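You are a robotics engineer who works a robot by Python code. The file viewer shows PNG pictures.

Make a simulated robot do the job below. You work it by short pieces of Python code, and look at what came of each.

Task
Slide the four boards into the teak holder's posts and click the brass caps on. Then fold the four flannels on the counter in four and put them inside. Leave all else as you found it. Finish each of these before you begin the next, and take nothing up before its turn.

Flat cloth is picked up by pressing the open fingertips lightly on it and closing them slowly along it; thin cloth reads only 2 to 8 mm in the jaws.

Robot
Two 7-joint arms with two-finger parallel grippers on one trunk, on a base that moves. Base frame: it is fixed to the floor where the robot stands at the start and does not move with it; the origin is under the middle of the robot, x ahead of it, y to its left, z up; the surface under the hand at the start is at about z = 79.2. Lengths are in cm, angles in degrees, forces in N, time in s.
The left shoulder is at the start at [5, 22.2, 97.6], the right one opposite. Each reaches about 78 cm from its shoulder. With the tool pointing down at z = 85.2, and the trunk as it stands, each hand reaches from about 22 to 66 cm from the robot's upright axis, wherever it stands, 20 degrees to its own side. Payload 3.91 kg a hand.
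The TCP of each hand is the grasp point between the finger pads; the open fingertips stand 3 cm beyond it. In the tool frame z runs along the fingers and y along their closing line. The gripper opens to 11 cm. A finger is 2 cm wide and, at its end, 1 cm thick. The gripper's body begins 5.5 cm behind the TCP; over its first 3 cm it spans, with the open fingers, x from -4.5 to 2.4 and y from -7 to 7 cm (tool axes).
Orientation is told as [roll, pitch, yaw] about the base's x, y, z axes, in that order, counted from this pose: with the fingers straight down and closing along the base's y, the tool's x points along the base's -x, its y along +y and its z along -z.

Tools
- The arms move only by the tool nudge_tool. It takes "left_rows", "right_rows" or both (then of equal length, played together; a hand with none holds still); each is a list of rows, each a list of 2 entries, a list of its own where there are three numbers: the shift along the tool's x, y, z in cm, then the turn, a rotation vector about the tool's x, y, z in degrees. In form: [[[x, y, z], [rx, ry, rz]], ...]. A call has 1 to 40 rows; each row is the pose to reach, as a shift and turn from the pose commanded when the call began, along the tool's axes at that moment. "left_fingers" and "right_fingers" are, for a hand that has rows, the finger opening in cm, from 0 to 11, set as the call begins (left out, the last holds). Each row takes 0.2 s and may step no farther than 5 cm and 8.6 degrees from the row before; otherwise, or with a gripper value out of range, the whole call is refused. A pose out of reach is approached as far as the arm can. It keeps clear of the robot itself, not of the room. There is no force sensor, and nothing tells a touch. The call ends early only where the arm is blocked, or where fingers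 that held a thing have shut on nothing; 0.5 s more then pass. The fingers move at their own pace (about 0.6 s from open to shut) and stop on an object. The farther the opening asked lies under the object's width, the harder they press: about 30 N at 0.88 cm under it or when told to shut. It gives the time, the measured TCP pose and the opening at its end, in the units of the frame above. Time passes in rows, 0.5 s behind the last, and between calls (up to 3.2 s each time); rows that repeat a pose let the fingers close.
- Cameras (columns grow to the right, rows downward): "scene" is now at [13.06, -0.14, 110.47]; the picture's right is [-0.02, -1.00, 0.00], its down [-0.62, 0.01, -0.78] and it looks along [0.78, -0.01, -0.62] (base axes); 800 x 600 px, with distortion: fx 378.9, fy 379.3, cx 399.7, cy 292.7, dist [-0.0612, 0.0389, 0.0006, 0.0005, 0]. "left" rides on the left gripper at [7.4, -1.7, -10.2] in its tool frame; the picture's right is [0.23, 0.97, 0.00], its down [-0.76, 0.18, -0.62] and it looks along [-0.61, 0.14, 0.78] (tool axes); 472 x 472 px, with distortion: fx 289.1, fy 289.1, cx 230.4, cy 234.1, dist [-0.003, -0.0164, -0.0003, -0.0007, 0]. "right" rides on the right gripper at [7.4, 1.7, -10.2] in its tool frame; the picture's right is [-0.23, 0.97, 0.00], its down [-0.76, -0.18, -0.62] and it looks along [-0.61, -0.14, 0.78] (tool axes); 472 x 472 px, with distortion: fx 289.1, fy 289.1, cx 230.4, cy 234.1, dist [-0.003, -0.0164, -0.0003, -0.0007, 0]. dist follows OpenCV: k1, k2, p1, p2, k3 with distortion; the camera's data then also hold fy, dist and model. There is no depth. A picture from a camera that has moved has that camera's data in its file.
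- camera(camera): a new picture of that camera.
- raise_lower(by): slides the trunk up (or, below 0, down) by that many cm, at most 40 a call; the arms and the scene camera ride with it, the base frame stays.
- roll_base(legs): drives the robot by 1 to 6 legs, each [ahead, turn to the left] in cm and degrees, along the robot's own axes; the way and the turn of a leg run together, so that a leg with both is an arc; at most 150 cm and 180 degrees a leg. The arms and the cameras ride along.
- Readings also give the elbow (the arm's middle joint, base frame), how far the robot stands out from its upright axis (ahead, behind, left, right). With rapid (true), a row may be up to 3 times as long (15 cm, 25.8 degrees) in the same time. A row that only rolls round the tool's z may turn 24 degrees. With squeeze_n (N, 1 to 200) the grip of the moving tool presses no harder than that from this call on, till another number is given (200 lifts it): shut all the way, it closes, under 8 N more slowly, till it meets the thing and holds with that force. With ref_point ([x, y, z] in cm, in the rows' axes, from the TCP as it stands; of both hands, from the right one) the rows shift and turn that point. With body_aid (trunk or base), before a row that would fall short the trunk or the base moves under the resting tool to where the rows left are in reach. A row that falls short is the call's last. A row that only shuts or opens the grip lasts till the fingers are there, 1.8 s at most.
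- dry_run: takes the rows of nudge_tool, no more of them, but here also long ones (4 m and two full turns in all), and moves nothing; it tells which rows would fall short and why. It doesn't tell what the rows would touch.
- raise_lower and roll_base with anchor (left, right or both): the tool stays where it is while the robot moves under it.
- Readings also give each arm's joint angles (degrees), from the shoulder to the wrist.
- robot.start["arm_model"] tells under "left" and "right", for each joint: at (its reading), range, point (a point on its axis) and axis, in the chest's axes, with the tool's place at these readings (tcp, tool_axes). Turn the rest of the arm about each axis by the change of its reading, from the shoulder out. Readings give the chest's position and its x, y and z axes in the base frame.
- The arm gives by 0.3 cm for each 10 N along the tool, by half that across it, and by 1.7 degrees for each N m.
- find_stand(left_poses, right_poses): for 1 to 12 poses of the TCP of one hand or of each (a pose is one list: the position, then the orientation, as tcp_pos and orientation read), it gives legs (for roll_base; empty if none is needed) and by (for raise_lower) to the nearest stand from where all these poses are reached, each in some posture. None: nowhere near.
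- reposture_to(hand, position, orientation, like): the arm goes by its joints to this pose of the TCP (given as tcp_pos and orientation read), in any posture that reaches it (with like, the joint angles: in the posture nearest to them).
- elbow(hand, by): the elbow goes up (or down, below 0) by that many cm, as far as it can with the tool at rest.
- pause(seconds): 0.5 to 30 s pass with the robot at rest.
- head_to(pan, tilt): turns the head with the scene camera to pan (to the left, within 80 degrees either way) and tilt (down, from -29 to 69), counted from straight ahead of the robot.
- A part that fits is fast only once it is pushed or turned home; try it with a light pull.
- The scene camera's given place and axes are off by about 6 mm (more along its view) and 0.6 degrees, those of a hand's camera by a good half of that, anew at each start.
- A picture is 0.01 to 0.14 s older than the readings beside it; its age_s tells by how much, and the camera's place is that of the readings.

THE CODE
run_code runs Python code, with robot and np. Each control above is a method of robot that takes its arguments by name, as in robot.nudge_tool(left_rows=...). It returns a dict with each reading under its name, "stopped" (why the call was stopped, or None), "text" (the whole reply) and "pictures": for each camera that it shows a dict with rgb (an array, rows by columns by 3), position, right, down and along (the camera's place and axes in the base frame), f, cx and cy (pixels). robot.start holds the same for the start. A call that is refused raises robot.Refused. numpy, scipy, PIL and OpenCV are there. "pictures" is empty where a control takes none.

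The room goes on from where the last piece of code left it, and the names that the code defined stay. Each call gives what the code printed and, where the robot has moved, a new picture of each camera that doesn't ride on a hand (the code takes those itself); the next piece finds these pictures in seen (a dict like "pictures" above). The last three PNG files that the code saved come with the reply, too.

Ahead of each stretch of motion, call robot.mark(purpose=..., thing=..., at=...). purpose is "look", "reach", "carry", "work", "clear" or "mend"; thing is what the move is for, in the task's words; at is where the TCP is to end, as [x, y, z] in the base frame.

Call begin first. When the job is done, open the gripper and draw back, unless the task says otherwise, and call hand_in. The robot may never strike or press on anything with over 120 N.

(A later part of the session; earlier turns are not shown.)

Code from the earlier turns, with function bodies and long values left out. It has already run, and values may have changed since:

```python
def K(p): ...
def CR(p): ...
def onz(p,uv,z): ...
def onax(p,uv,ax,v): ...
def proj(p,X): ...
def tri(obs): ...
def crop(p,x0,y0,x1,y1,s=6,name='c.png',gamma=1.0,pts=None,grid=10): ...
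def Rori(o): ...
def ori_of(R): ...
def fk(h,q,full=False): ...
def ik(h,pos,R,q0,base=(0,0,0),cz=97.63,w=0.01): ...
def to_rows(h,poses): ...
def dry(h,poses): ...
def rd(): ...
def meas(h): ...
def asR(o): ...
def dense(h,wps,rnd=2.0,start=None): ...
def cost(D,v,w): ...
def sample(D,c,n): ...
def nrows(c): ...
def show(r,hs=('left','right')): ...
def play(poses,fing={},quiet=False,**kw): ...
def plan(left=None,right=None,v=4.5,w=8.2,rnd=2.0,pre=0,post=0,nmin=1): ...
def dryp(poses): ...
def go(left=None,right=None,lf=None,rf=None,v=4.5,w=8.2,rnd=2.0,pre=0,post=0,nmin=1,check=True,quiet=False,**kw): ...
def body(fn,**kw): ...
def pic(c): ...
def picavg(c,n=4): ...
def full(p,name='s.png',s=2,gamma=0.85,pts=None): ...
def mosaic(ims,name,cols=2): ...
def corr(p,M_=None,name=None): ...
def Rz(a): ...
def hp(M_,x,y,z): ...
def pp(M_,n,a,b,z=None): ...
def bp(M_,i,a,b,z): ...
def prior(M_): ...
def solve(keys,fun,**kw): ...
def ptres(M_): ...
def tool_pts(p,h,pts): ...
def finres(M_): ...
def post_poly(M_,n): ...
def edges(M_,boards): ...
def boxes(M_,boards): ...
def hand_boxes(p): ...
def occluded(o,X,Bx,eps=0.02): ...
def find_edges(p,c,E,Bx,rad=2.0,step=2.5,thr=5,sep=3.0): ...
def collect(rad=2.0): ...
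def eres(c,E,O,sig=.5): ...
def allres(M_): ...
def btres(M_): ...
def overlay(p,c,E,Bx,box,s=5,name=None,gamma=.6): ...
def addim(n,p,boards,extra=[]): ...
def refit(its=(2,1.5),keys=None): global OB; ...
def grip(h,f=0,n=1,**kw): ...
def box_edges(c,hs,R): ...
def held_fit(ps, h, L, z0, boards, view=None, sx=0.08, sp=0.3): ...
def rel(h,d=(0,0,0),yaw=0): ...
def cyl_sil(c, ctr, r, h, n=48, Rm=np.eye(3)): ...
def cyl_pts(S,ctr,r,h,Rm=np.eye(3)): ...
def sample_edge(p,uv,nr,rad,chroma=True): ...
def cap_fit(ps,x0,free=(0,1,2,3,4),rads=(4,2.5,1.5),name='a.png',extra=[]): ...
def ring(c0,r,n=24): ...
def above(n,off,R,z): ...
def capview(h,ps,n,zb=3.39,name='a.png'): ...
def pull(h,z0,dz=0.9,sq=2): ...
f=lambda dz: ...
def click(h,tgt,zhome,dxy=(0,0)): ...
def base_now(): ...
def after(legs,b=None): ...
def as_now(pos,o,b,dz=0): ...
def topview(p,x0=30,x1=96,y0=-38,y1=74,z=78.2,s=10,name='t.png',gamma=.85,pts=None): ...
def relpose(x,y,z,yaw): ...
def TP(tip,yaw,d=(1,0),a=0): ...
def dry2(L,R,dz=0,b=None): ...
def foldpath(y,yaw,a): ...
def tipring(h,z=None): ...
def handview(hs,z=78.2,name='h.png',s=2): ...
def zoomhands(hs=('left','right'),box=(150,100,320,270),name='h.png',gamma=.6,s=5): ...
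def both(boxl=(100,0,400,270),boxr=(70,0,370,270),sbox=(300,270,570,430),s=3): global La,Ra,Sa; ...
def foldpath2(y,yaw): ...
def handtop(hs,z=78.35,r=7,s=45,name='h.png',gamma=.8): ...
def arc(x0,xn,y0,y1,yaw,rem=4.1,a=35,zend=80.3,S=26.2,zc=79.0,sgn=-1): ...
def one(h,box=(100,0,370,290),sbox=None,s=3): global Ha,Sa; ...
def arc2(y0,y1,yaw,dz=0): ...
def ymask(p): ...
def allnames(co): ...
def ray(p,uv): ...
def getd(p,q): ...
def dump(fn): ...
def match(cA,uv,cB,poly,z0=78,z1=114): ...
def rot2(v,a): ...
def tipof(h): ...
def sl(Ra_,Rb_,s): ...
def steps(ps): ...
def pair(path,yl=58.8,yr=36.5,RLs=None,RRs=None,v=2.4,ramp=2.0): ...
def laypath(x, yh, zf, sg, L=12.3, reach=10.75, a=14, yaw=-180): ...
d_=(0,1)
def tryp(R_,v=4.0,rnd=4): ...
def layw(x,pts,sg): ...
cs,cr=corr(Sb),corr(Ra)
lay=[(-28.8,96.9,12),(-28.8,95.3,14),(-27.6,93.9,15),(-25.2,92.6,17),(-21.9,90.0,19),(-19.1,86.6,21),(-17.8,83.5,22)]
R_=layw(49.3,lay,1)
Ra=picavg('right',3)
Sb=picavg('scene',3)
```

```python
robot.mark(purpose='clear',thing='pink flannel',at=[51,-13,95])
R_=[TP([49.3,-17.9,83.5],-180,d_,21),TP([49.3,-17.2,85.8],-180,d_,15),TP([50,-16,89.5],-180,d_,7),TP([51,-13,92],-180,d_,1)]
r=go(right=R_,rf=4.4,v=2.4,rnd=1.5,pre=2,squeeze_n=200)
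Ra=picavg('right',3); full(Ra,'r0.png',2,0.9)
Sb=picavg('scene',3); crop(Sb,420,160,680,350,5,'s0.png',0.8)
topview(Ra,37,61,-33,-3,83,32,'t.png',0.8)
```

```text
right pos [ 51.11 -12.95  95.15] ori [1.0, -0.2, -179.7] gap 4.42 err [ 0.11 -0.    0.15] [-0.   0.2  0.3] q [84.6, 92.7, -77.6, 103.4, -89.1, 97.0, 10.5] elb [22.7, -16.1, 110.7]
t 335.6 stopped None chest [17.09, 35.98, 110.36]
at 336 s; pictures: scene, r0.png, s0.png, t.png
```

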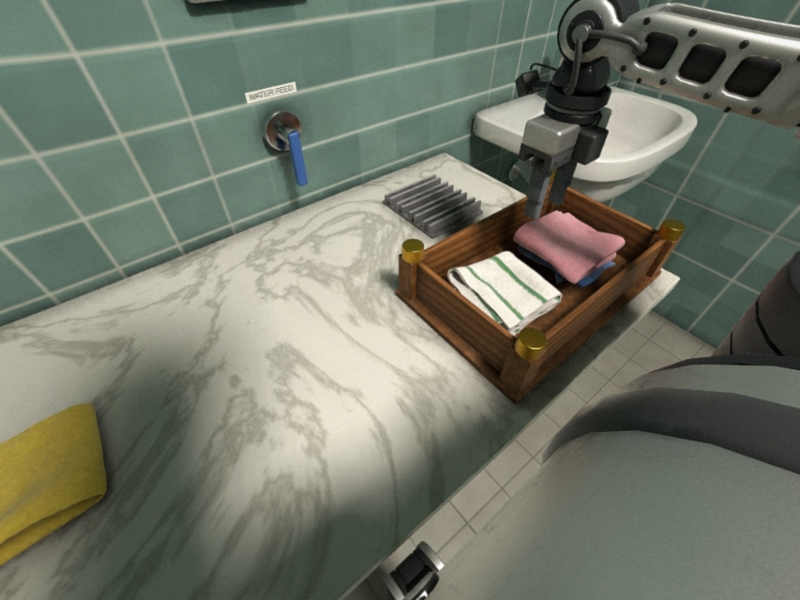

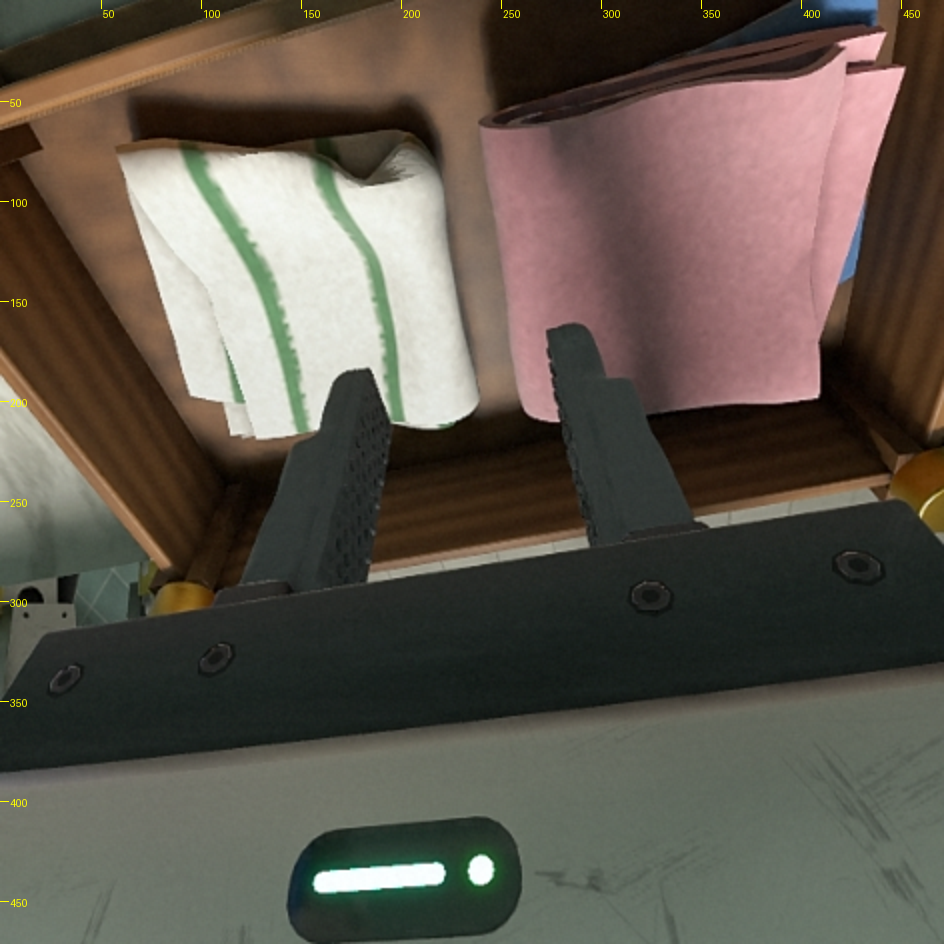

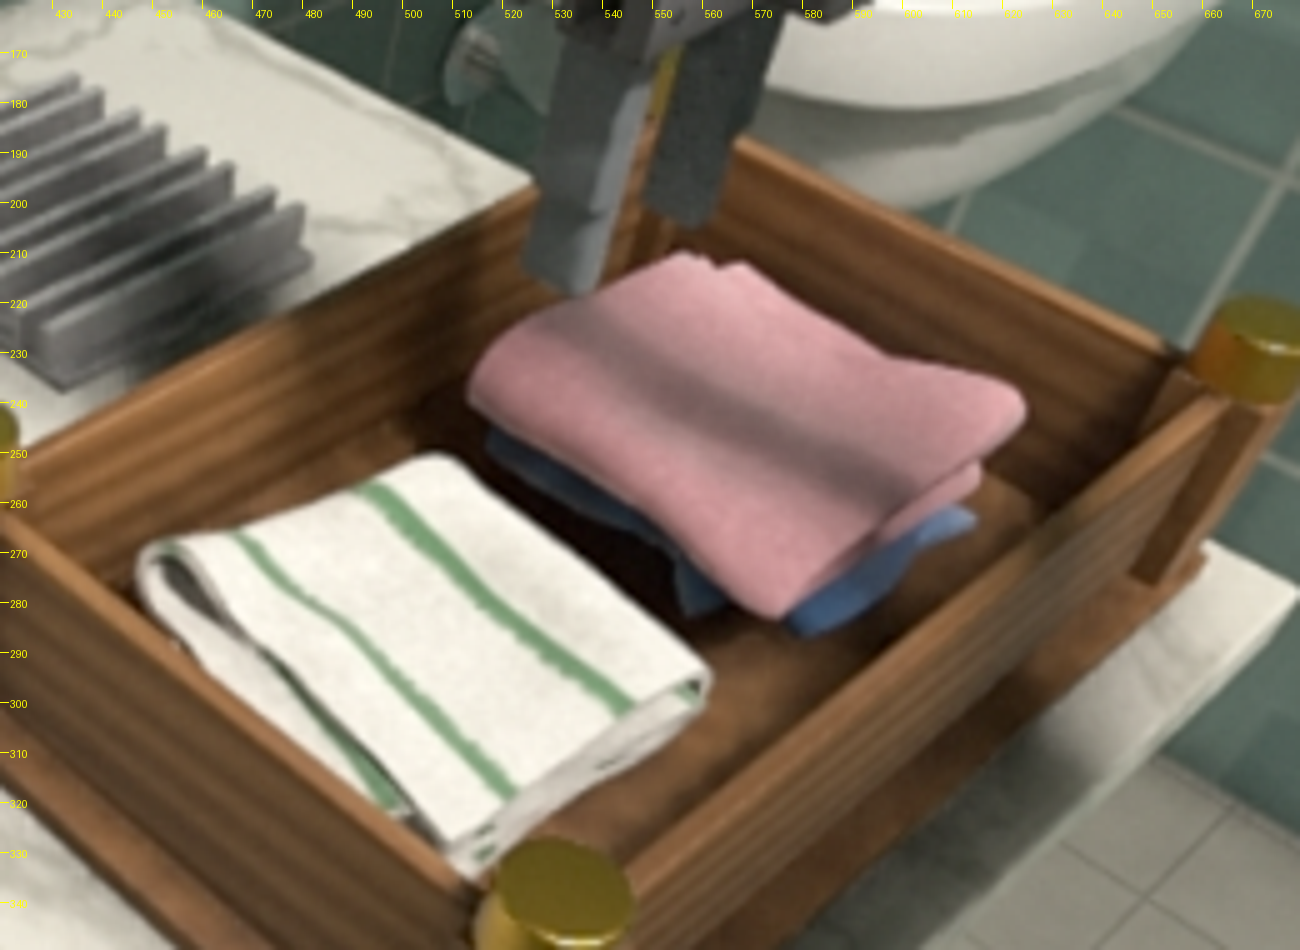

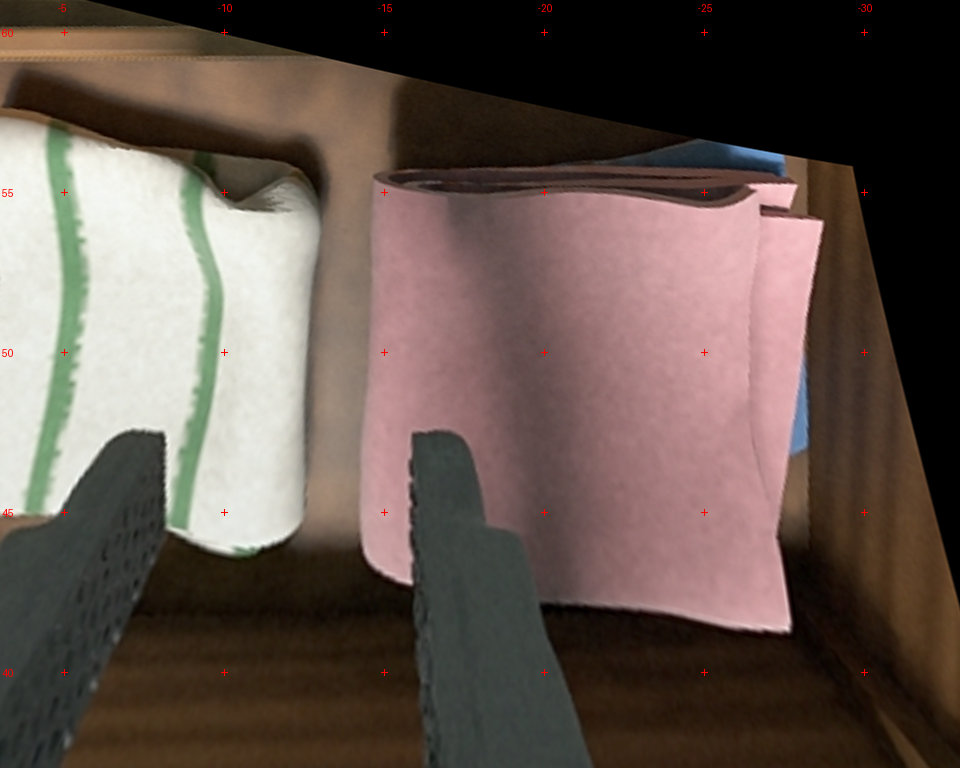

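```python
d_=(0,-1)
R_=[TP([53,8,92.5],-180,d_,3),TP([61.5,45,85.5],-180,d_,12),TP([63.2,50.1,82.5],-180,d_,14)]
robot.mark(purpose='reach',thing='yellow flannel',at=[63.2,49.4,81.3])
r=go(right=R_,v=4.8,rnd=3)
Ra=picavg('right',3); full(Ra,'r0.png',2,0.9)
topview(Ra,52,74,44,68,79.2,36,'t.png',0.8)
```

```text
right pos [62.97 49.42 85.65] ori [-14.2, -0.2, -179.8] gap 4.42 err [-0.23  0.05  0.24] [0.2 0.2 0.2] q [78.5, -5.5, -85.8, 64.0, -97.2, 76.6, 68.3] elb [51.0, 18.6, 104.6]
t 339.3 stopped None chest [17.07, 35.97, 110.36]
at 339 s; pictures: scene, r0.png, t.png
```

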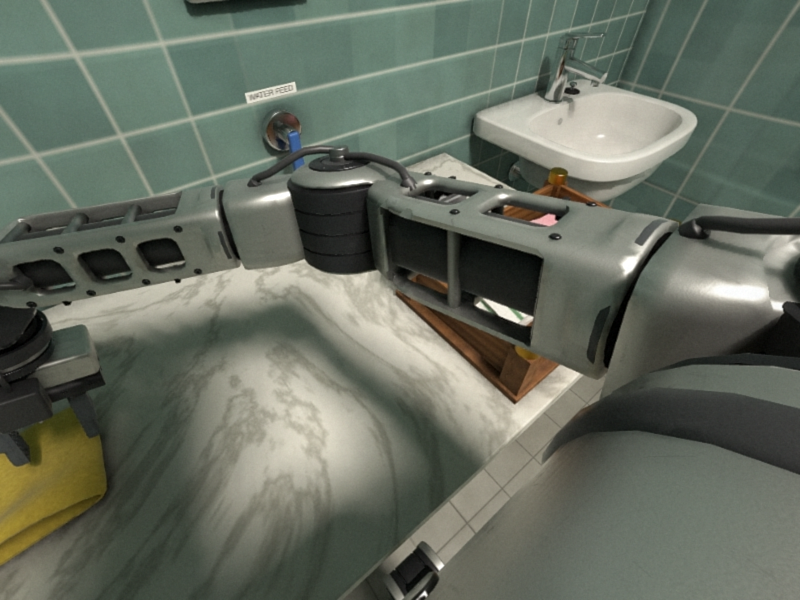

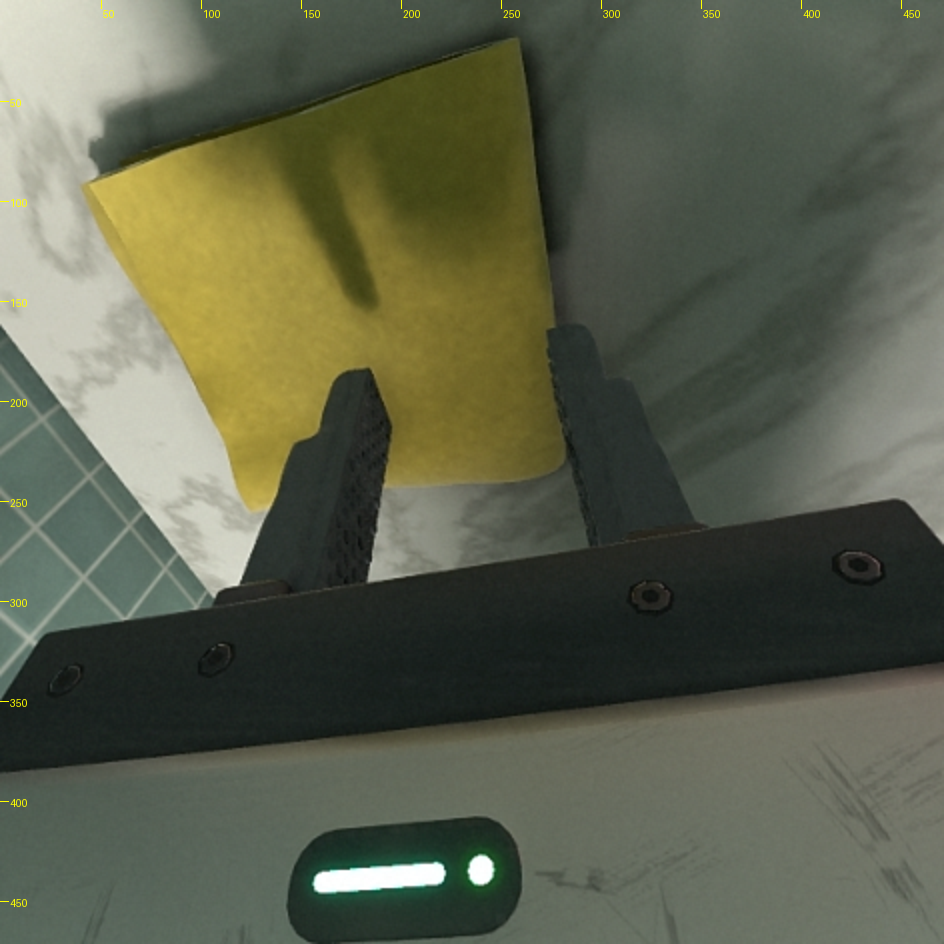

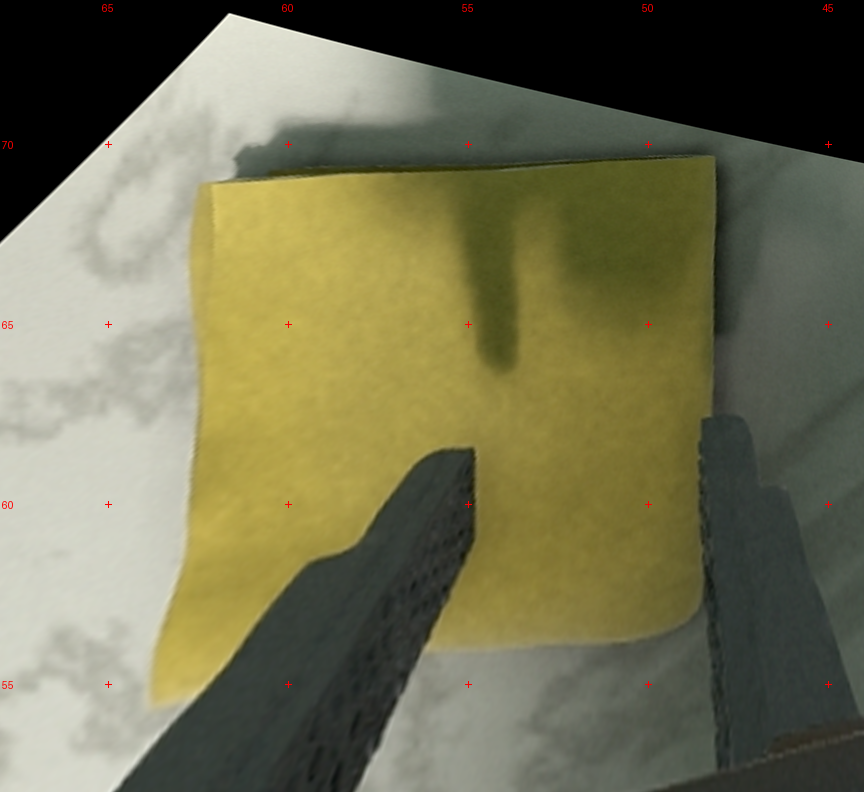

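```python
r=go(right=[TP([63.35,50.1,81.3],-180,d_,14),TP([63.35,50.1,78.42],-180,d_,14)],v=2,rnd=0.5)
Ra=picavg('right',2); crop(Ra,20,10,360,280,3,'r0.png',0.8)
if abs(meas('right')[0][2]-81.7)<0.15:
    r=grip('right',0,squeeze_n=20)
    Ra=picavg('right',2); crop(Ra,20,10,360,280,3,'r1.png',0.8)
```

```text
right pos [63.19 49.4  81.72] ori [-14.4, -0.1, -179.8] gap 4.44 err [-0.16  0.03  0.39] [0.4 0.1 0.2] q [74.8, -6.3, -88.0, 60.8, -99.1, 72.7, 66.0] elb [50.4, 19.0, 102.7]
t 340.2 stopped None chest [17.04, 35.96, 110.37]
right pos [63.18 49.45 81.95] ori [-14.1, 0.0, -179.7] gap 1.43 err [-0.17  0.08  0.62] [0.1 0.  0.3] q [75.1, -6.4, -88.0, 60.7, -99.1, 73.0, 66.0] elb [50.4, 19.1, 102.9]
t 341.7 stopped None chest [17.01, 35.96, 110.36]
at 342 s; pictures: scene, r0.png, r1.png
```

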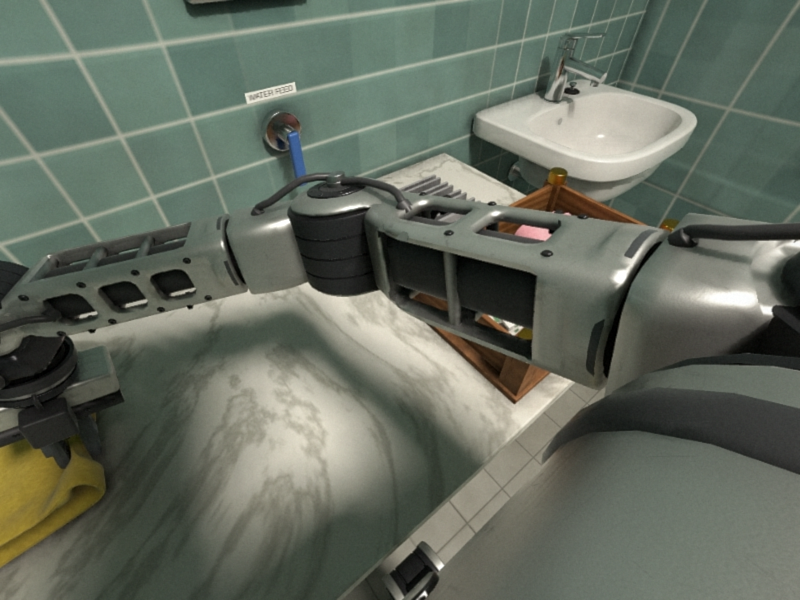

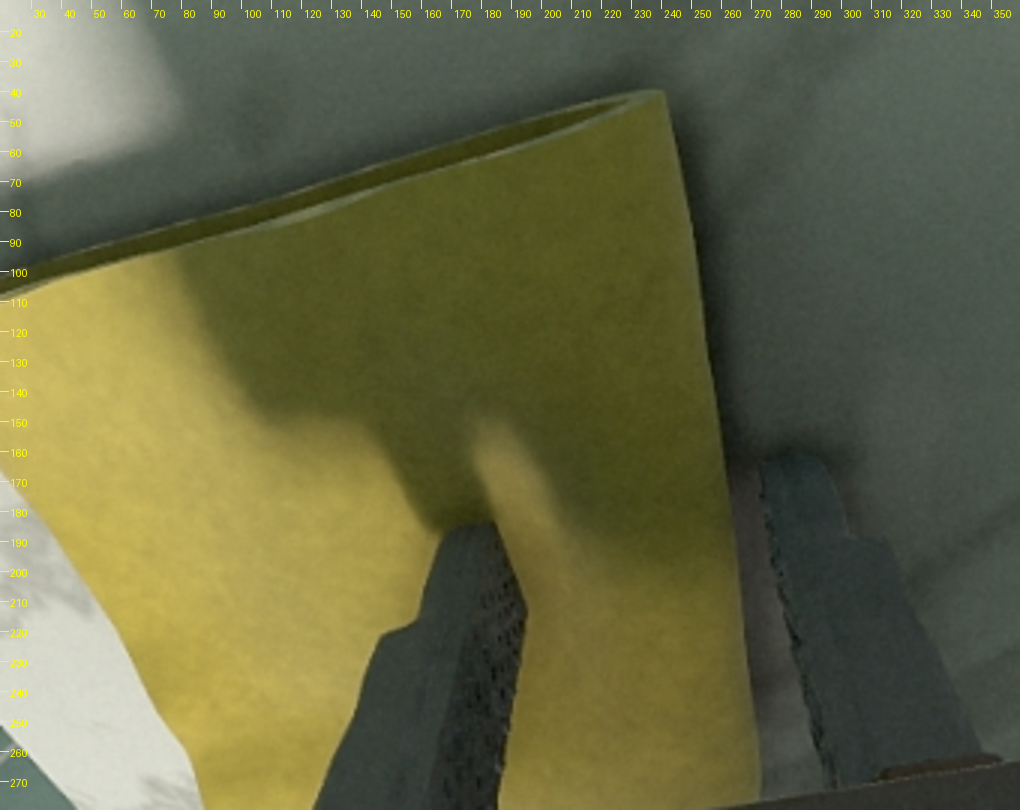

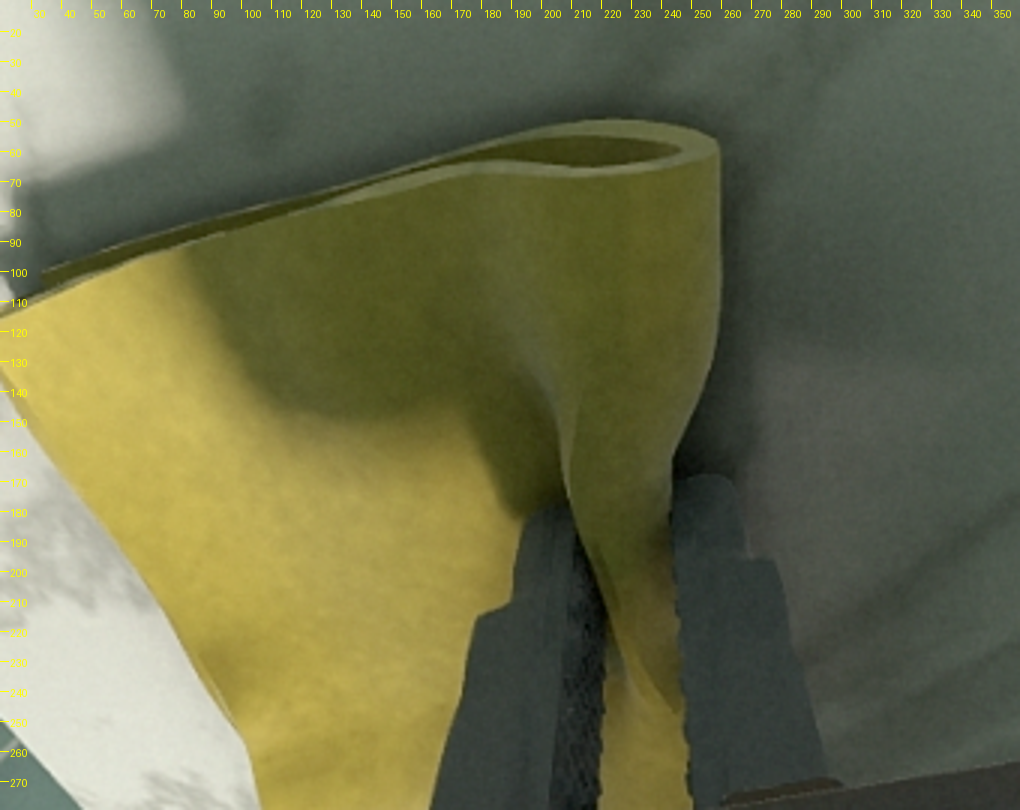

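```python
R_=[TP([63,51,85],-180,d_,13),TP([60,44,94],-180,d_,11),TP([53,22,100],-180,d_,10),TP([49.7,8,101.3],-180,d_,11),TP([49.7,0,101],-180,d_,13),TP([49.7,-0.7,97.3],-180,d_,15)]
robot.mark(purpose='carry',thing='yellow flannel',at=[49.7,-1.5,100.2])
r=go(right=R_,v=4.0,rnd=3)
Ra=picavg('right',2); full(Ra,'r0.png',2,0.8)
Sb=picavg('scene',2); crop(Sb,380,130,640,380,4,'s0.png',0.7)
```

```text
right pos [ 49.71  -1.57 100.32] ori [-15.0, -0.3, -179.8] gap 1.02 err [ 0.01 -0.09  0.12] [-0.   0.3  0.2] q [78.8, 90.6, -62.3, 113.8, -69.1, 98.8, 26.8] elb [23.7, -16.0, 111.0]
t 346.0 stopped None chest [17.08, 35.99, 110.36]
at 346 s; pictures: scene, r0.png, s0.png
```

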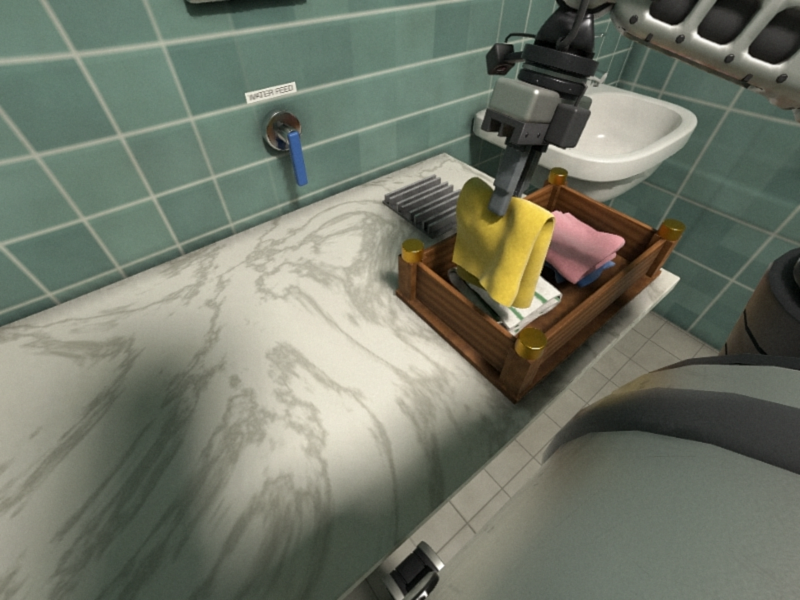

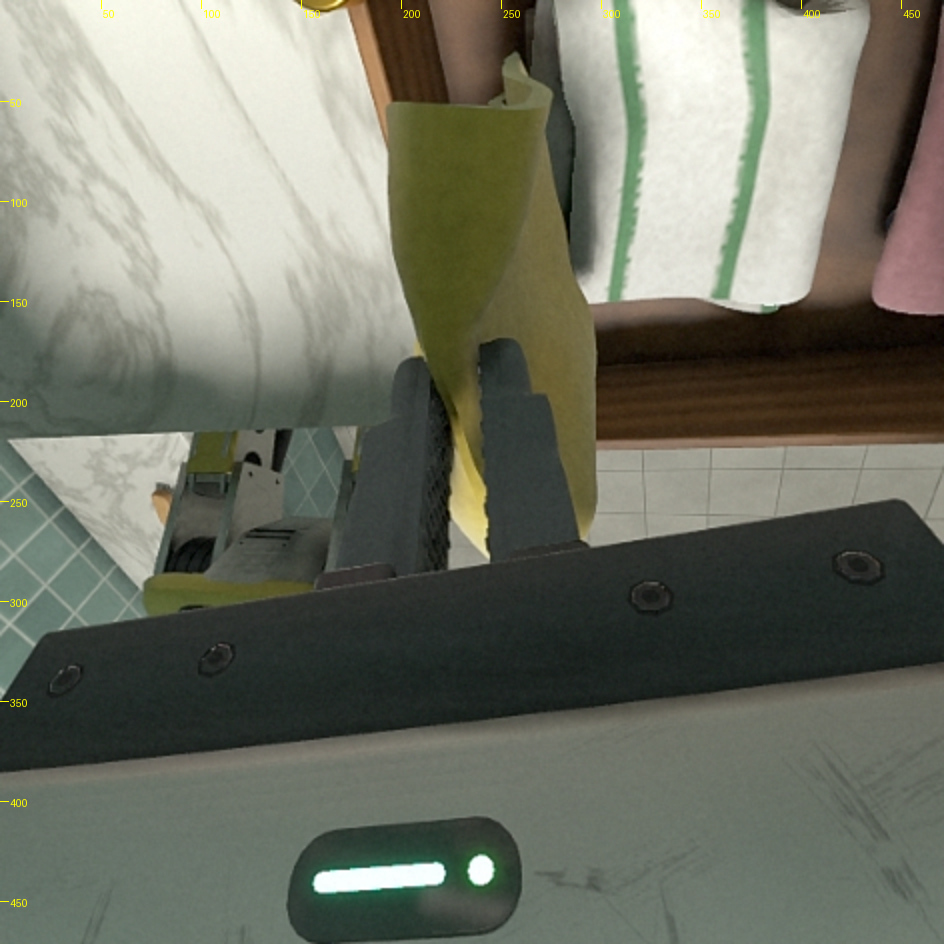

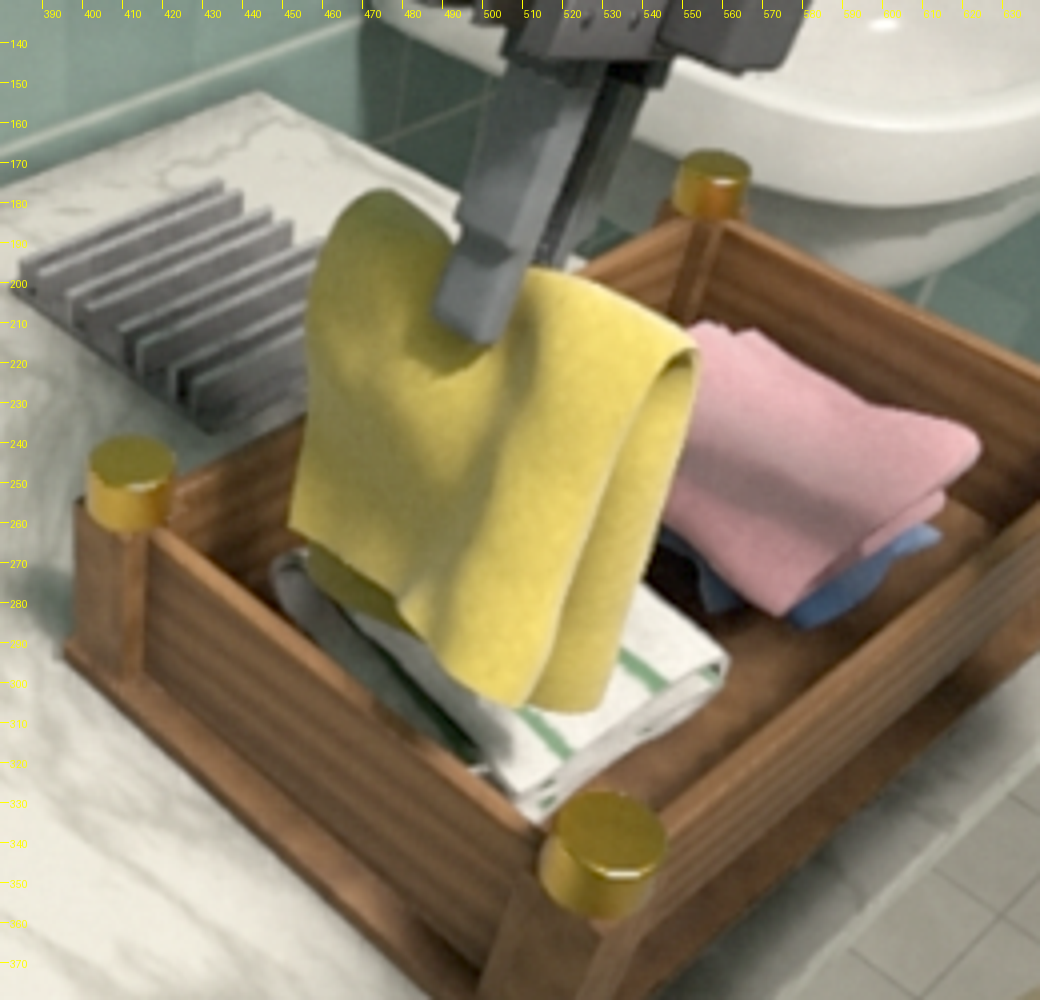

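```python
Ra=picavg('right',4); Sb=picavg('scene',4)
cs,cr=corr(Sb),corr(Ra)
crop(Ra,180,0,330,220,4,'r0.png',0.7)
print('far bottom corner',tri([(cs,(457,274)),(cr,(257,27))]))
for uv in [(457,274),(452,261),(508,306),(525,308)]:
    print(uv,[np.round(onax(cs,uv,1,y_),1) for y_ in(2,0,-2)])
for uv in [(257,27),(296,160),(275,48)]:
    print(uv,[np.round(onz(cr,uv,z_),1) for z_ in(84.5,86)])
print('striped tube top',[np.round(onax(cs,(453,267),1,y_),1) for y_ in(-1.3,)])
```

```text
far bottom corner (array([55.17, -0.67, 83.59]), [array([-2. , -0.5]), array([3. , 3.2])])
(457, 274) [array([52.5,  2. , 87. ]), array([54.2, -0. , 84.6]), array([55.9, -2. , 82.2])]
(452, 261) [array([53.7,  2. , 88.5]), array([55.5,  0. , 86.2]), array([57.2, -2. , 83.9])]
(508, 306) [array([43.8,  2. , 88.1]), array([44.9,  0. , 85.7]), array([46. , -2. , 83.4])]
(525, 308) [array([41.6,  2. , 89.6]), array([42.6,  0. , 87.4]), array([43.5, -2. , 85.2])]
(257, 27) [array([55.5, -0.7, 84.5]), array([55.6, -1. , 86. ])]
(296, 160) [array([44.7, -2.5, 84.5]), array([45.4, -2.7, 86. ])]
(275, 48) [array([53.9, -1.8, 84.5]), array([54.1, -2. , 86. ])]
striped tube top [array([56.3, -1.3, 83.8])]
at 347 s; pictures: r0.png
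```

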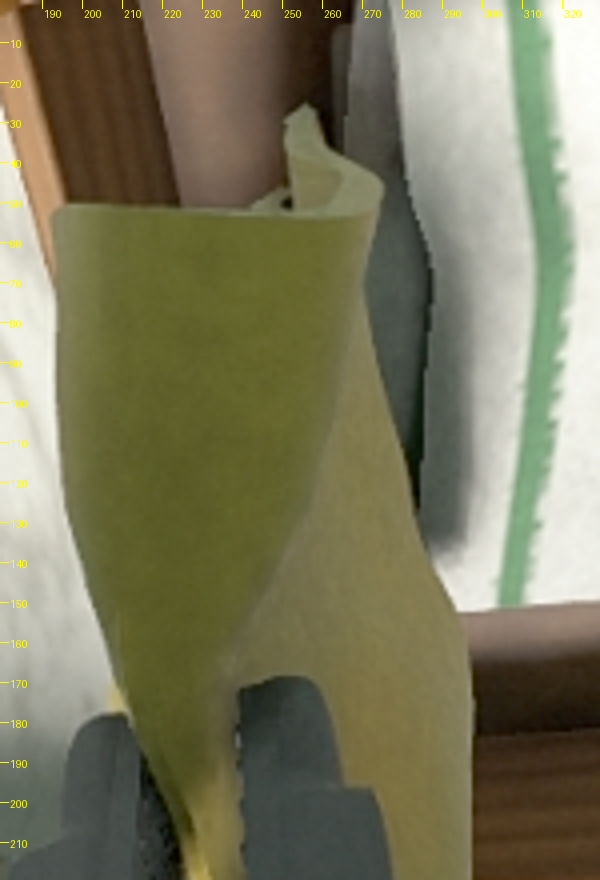

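```python
lay=[(2.6,96.6,17),(2.7,93.8,18),(1.4,92.6,18),(-1.2,91.4,19),(-4.8,88.9,20),(-7.9,85.6,21),(-9.4,82.8,22)]
R_=layw(49.8,lay,-1)
robot.mark(purpose='carry',thing='yellow flannel',at=list(np.round(R_[-1][0],1)))
r=go(right=R_,v=1.7,rnd=1.0)
Ra=picavg('right',3); crop(Ra,0,0,400,280,3,'r0.png',0.8)
Sb=picavg('scene',3); crop(Sb,420,180,640,360,5,'s0.png',0.8)
topview(Ra,37,61,-19,5,82,36,'t.png',0.7)
```

```text
right pos [ 49.84 -10.53  85.77] ori [-21.9, -0.2, -179.7] gap 1.0 err [ 0.04 -0.01  0.19] [-0.1  0.2  0.3] q [61.7, 94.2, -76.7, 95.0, -66.7, 76.0, -5.0] elb [22.1, -16.1, 110.9]
t 350.7 stopped None chest [17.07, 35.98, 110.36]
at 351 s; pictures: scene, r0.png, s0.png, t.png
```

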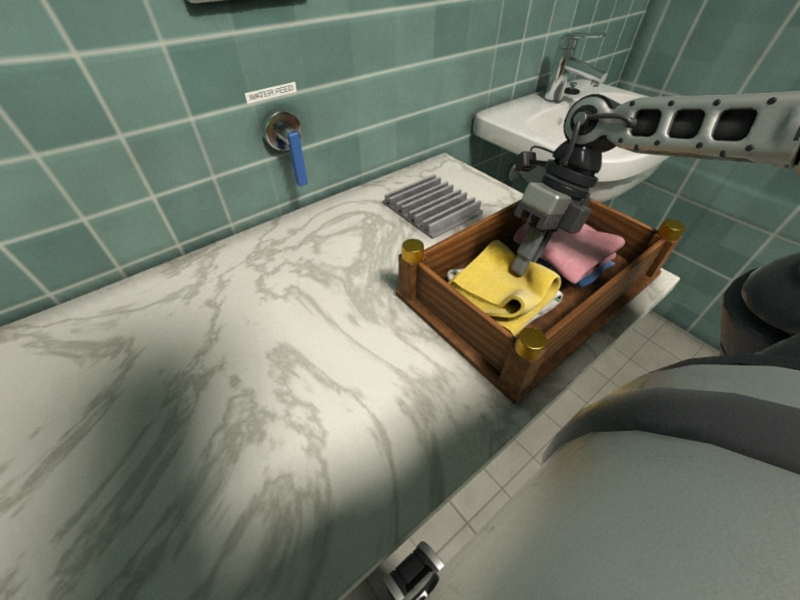

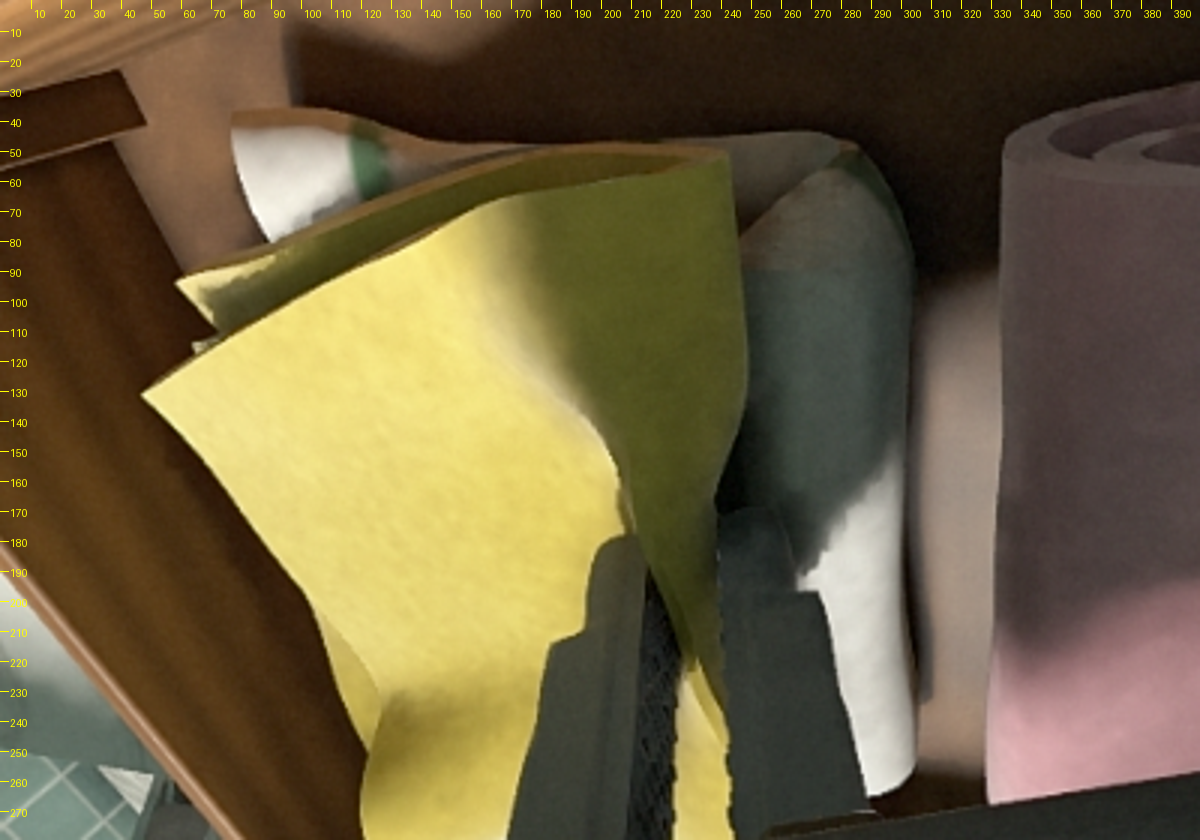

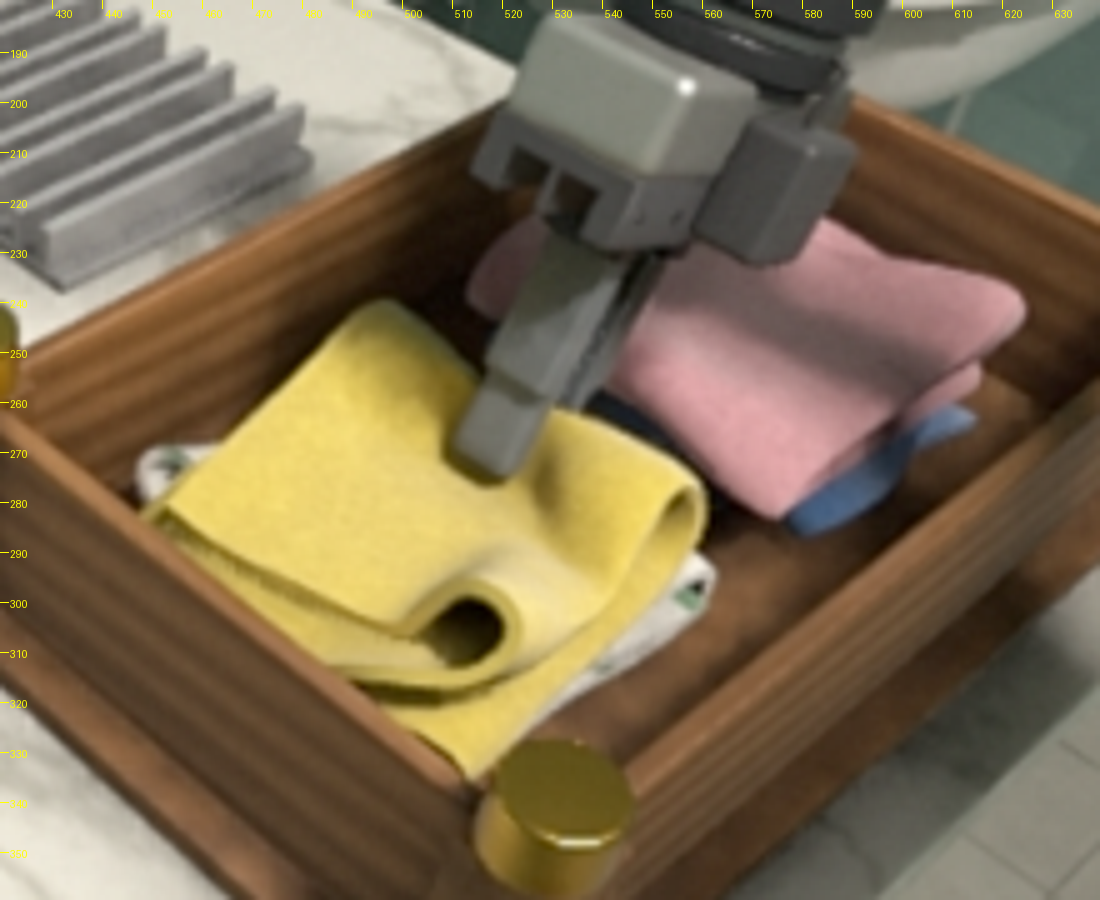

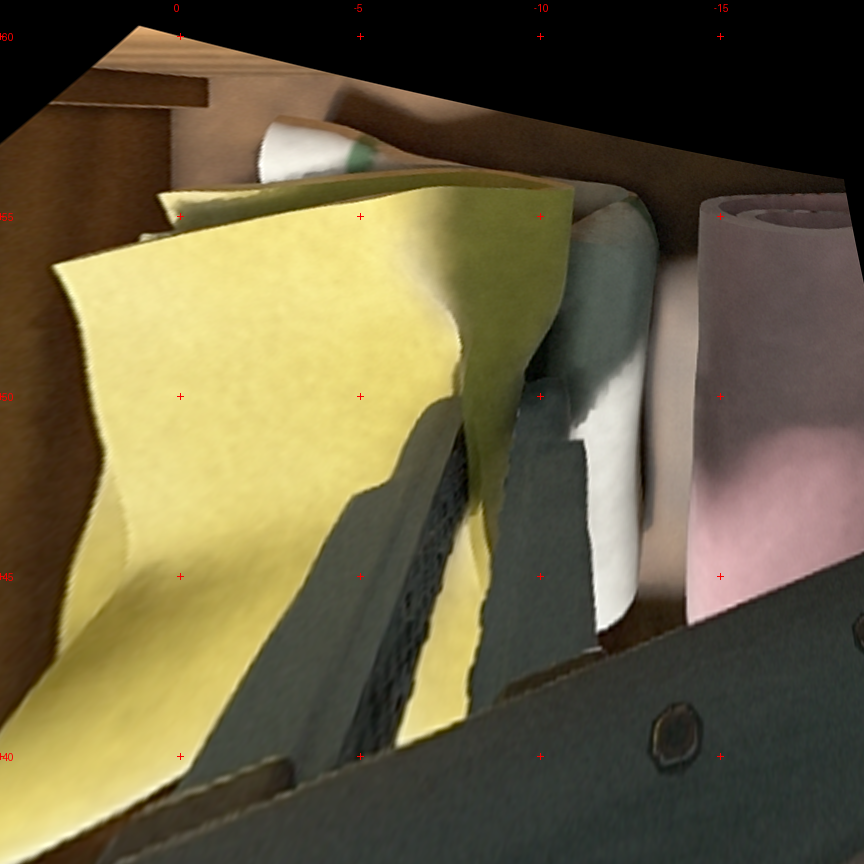

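```python
robot.mark(purpose='clear',thing='yellow flannel',at=[51,-7,97])
R_=[TP([49.8,-9.4,82.8],-180,d_,21),TP([49.8,-10.0,85.2],-180,d_,15),TP([50.2,-9.8,89.5],-180,d_,7),TP([51,-7,94],-180,d_,1)]
r=go(right=R_,rf=4.2,v=2.4,rnd=1.5,pre=2,squeeze_n=200)
Ra=picavg('right',4); full(Ra,'r0.png',2,0.9)
Sb=picavg('scene',4); crop(Sb,420,160,680,350,5,'s0.png',0.9)
topview(Ra,37,61,-25,5,83,32,'t.png',0.9)
```

```text
right pos [51.01 -7.13 97.19] ori [-1.2, 0.1, -179.9] gap 4.22 err [ 0.01 -0.08  0.19] [ 0.2 -0.1  0.1] q [70.5, 90.2, -59.2, 111.3, -84.7, 100.0, 21.6] elb [23.9, -16.0, 110.8]
t 353.4 stopped None chest [17.07, 35.98, 110.36]
at 353 s; pictures: scene, r0.png, s0.png, t.png
```

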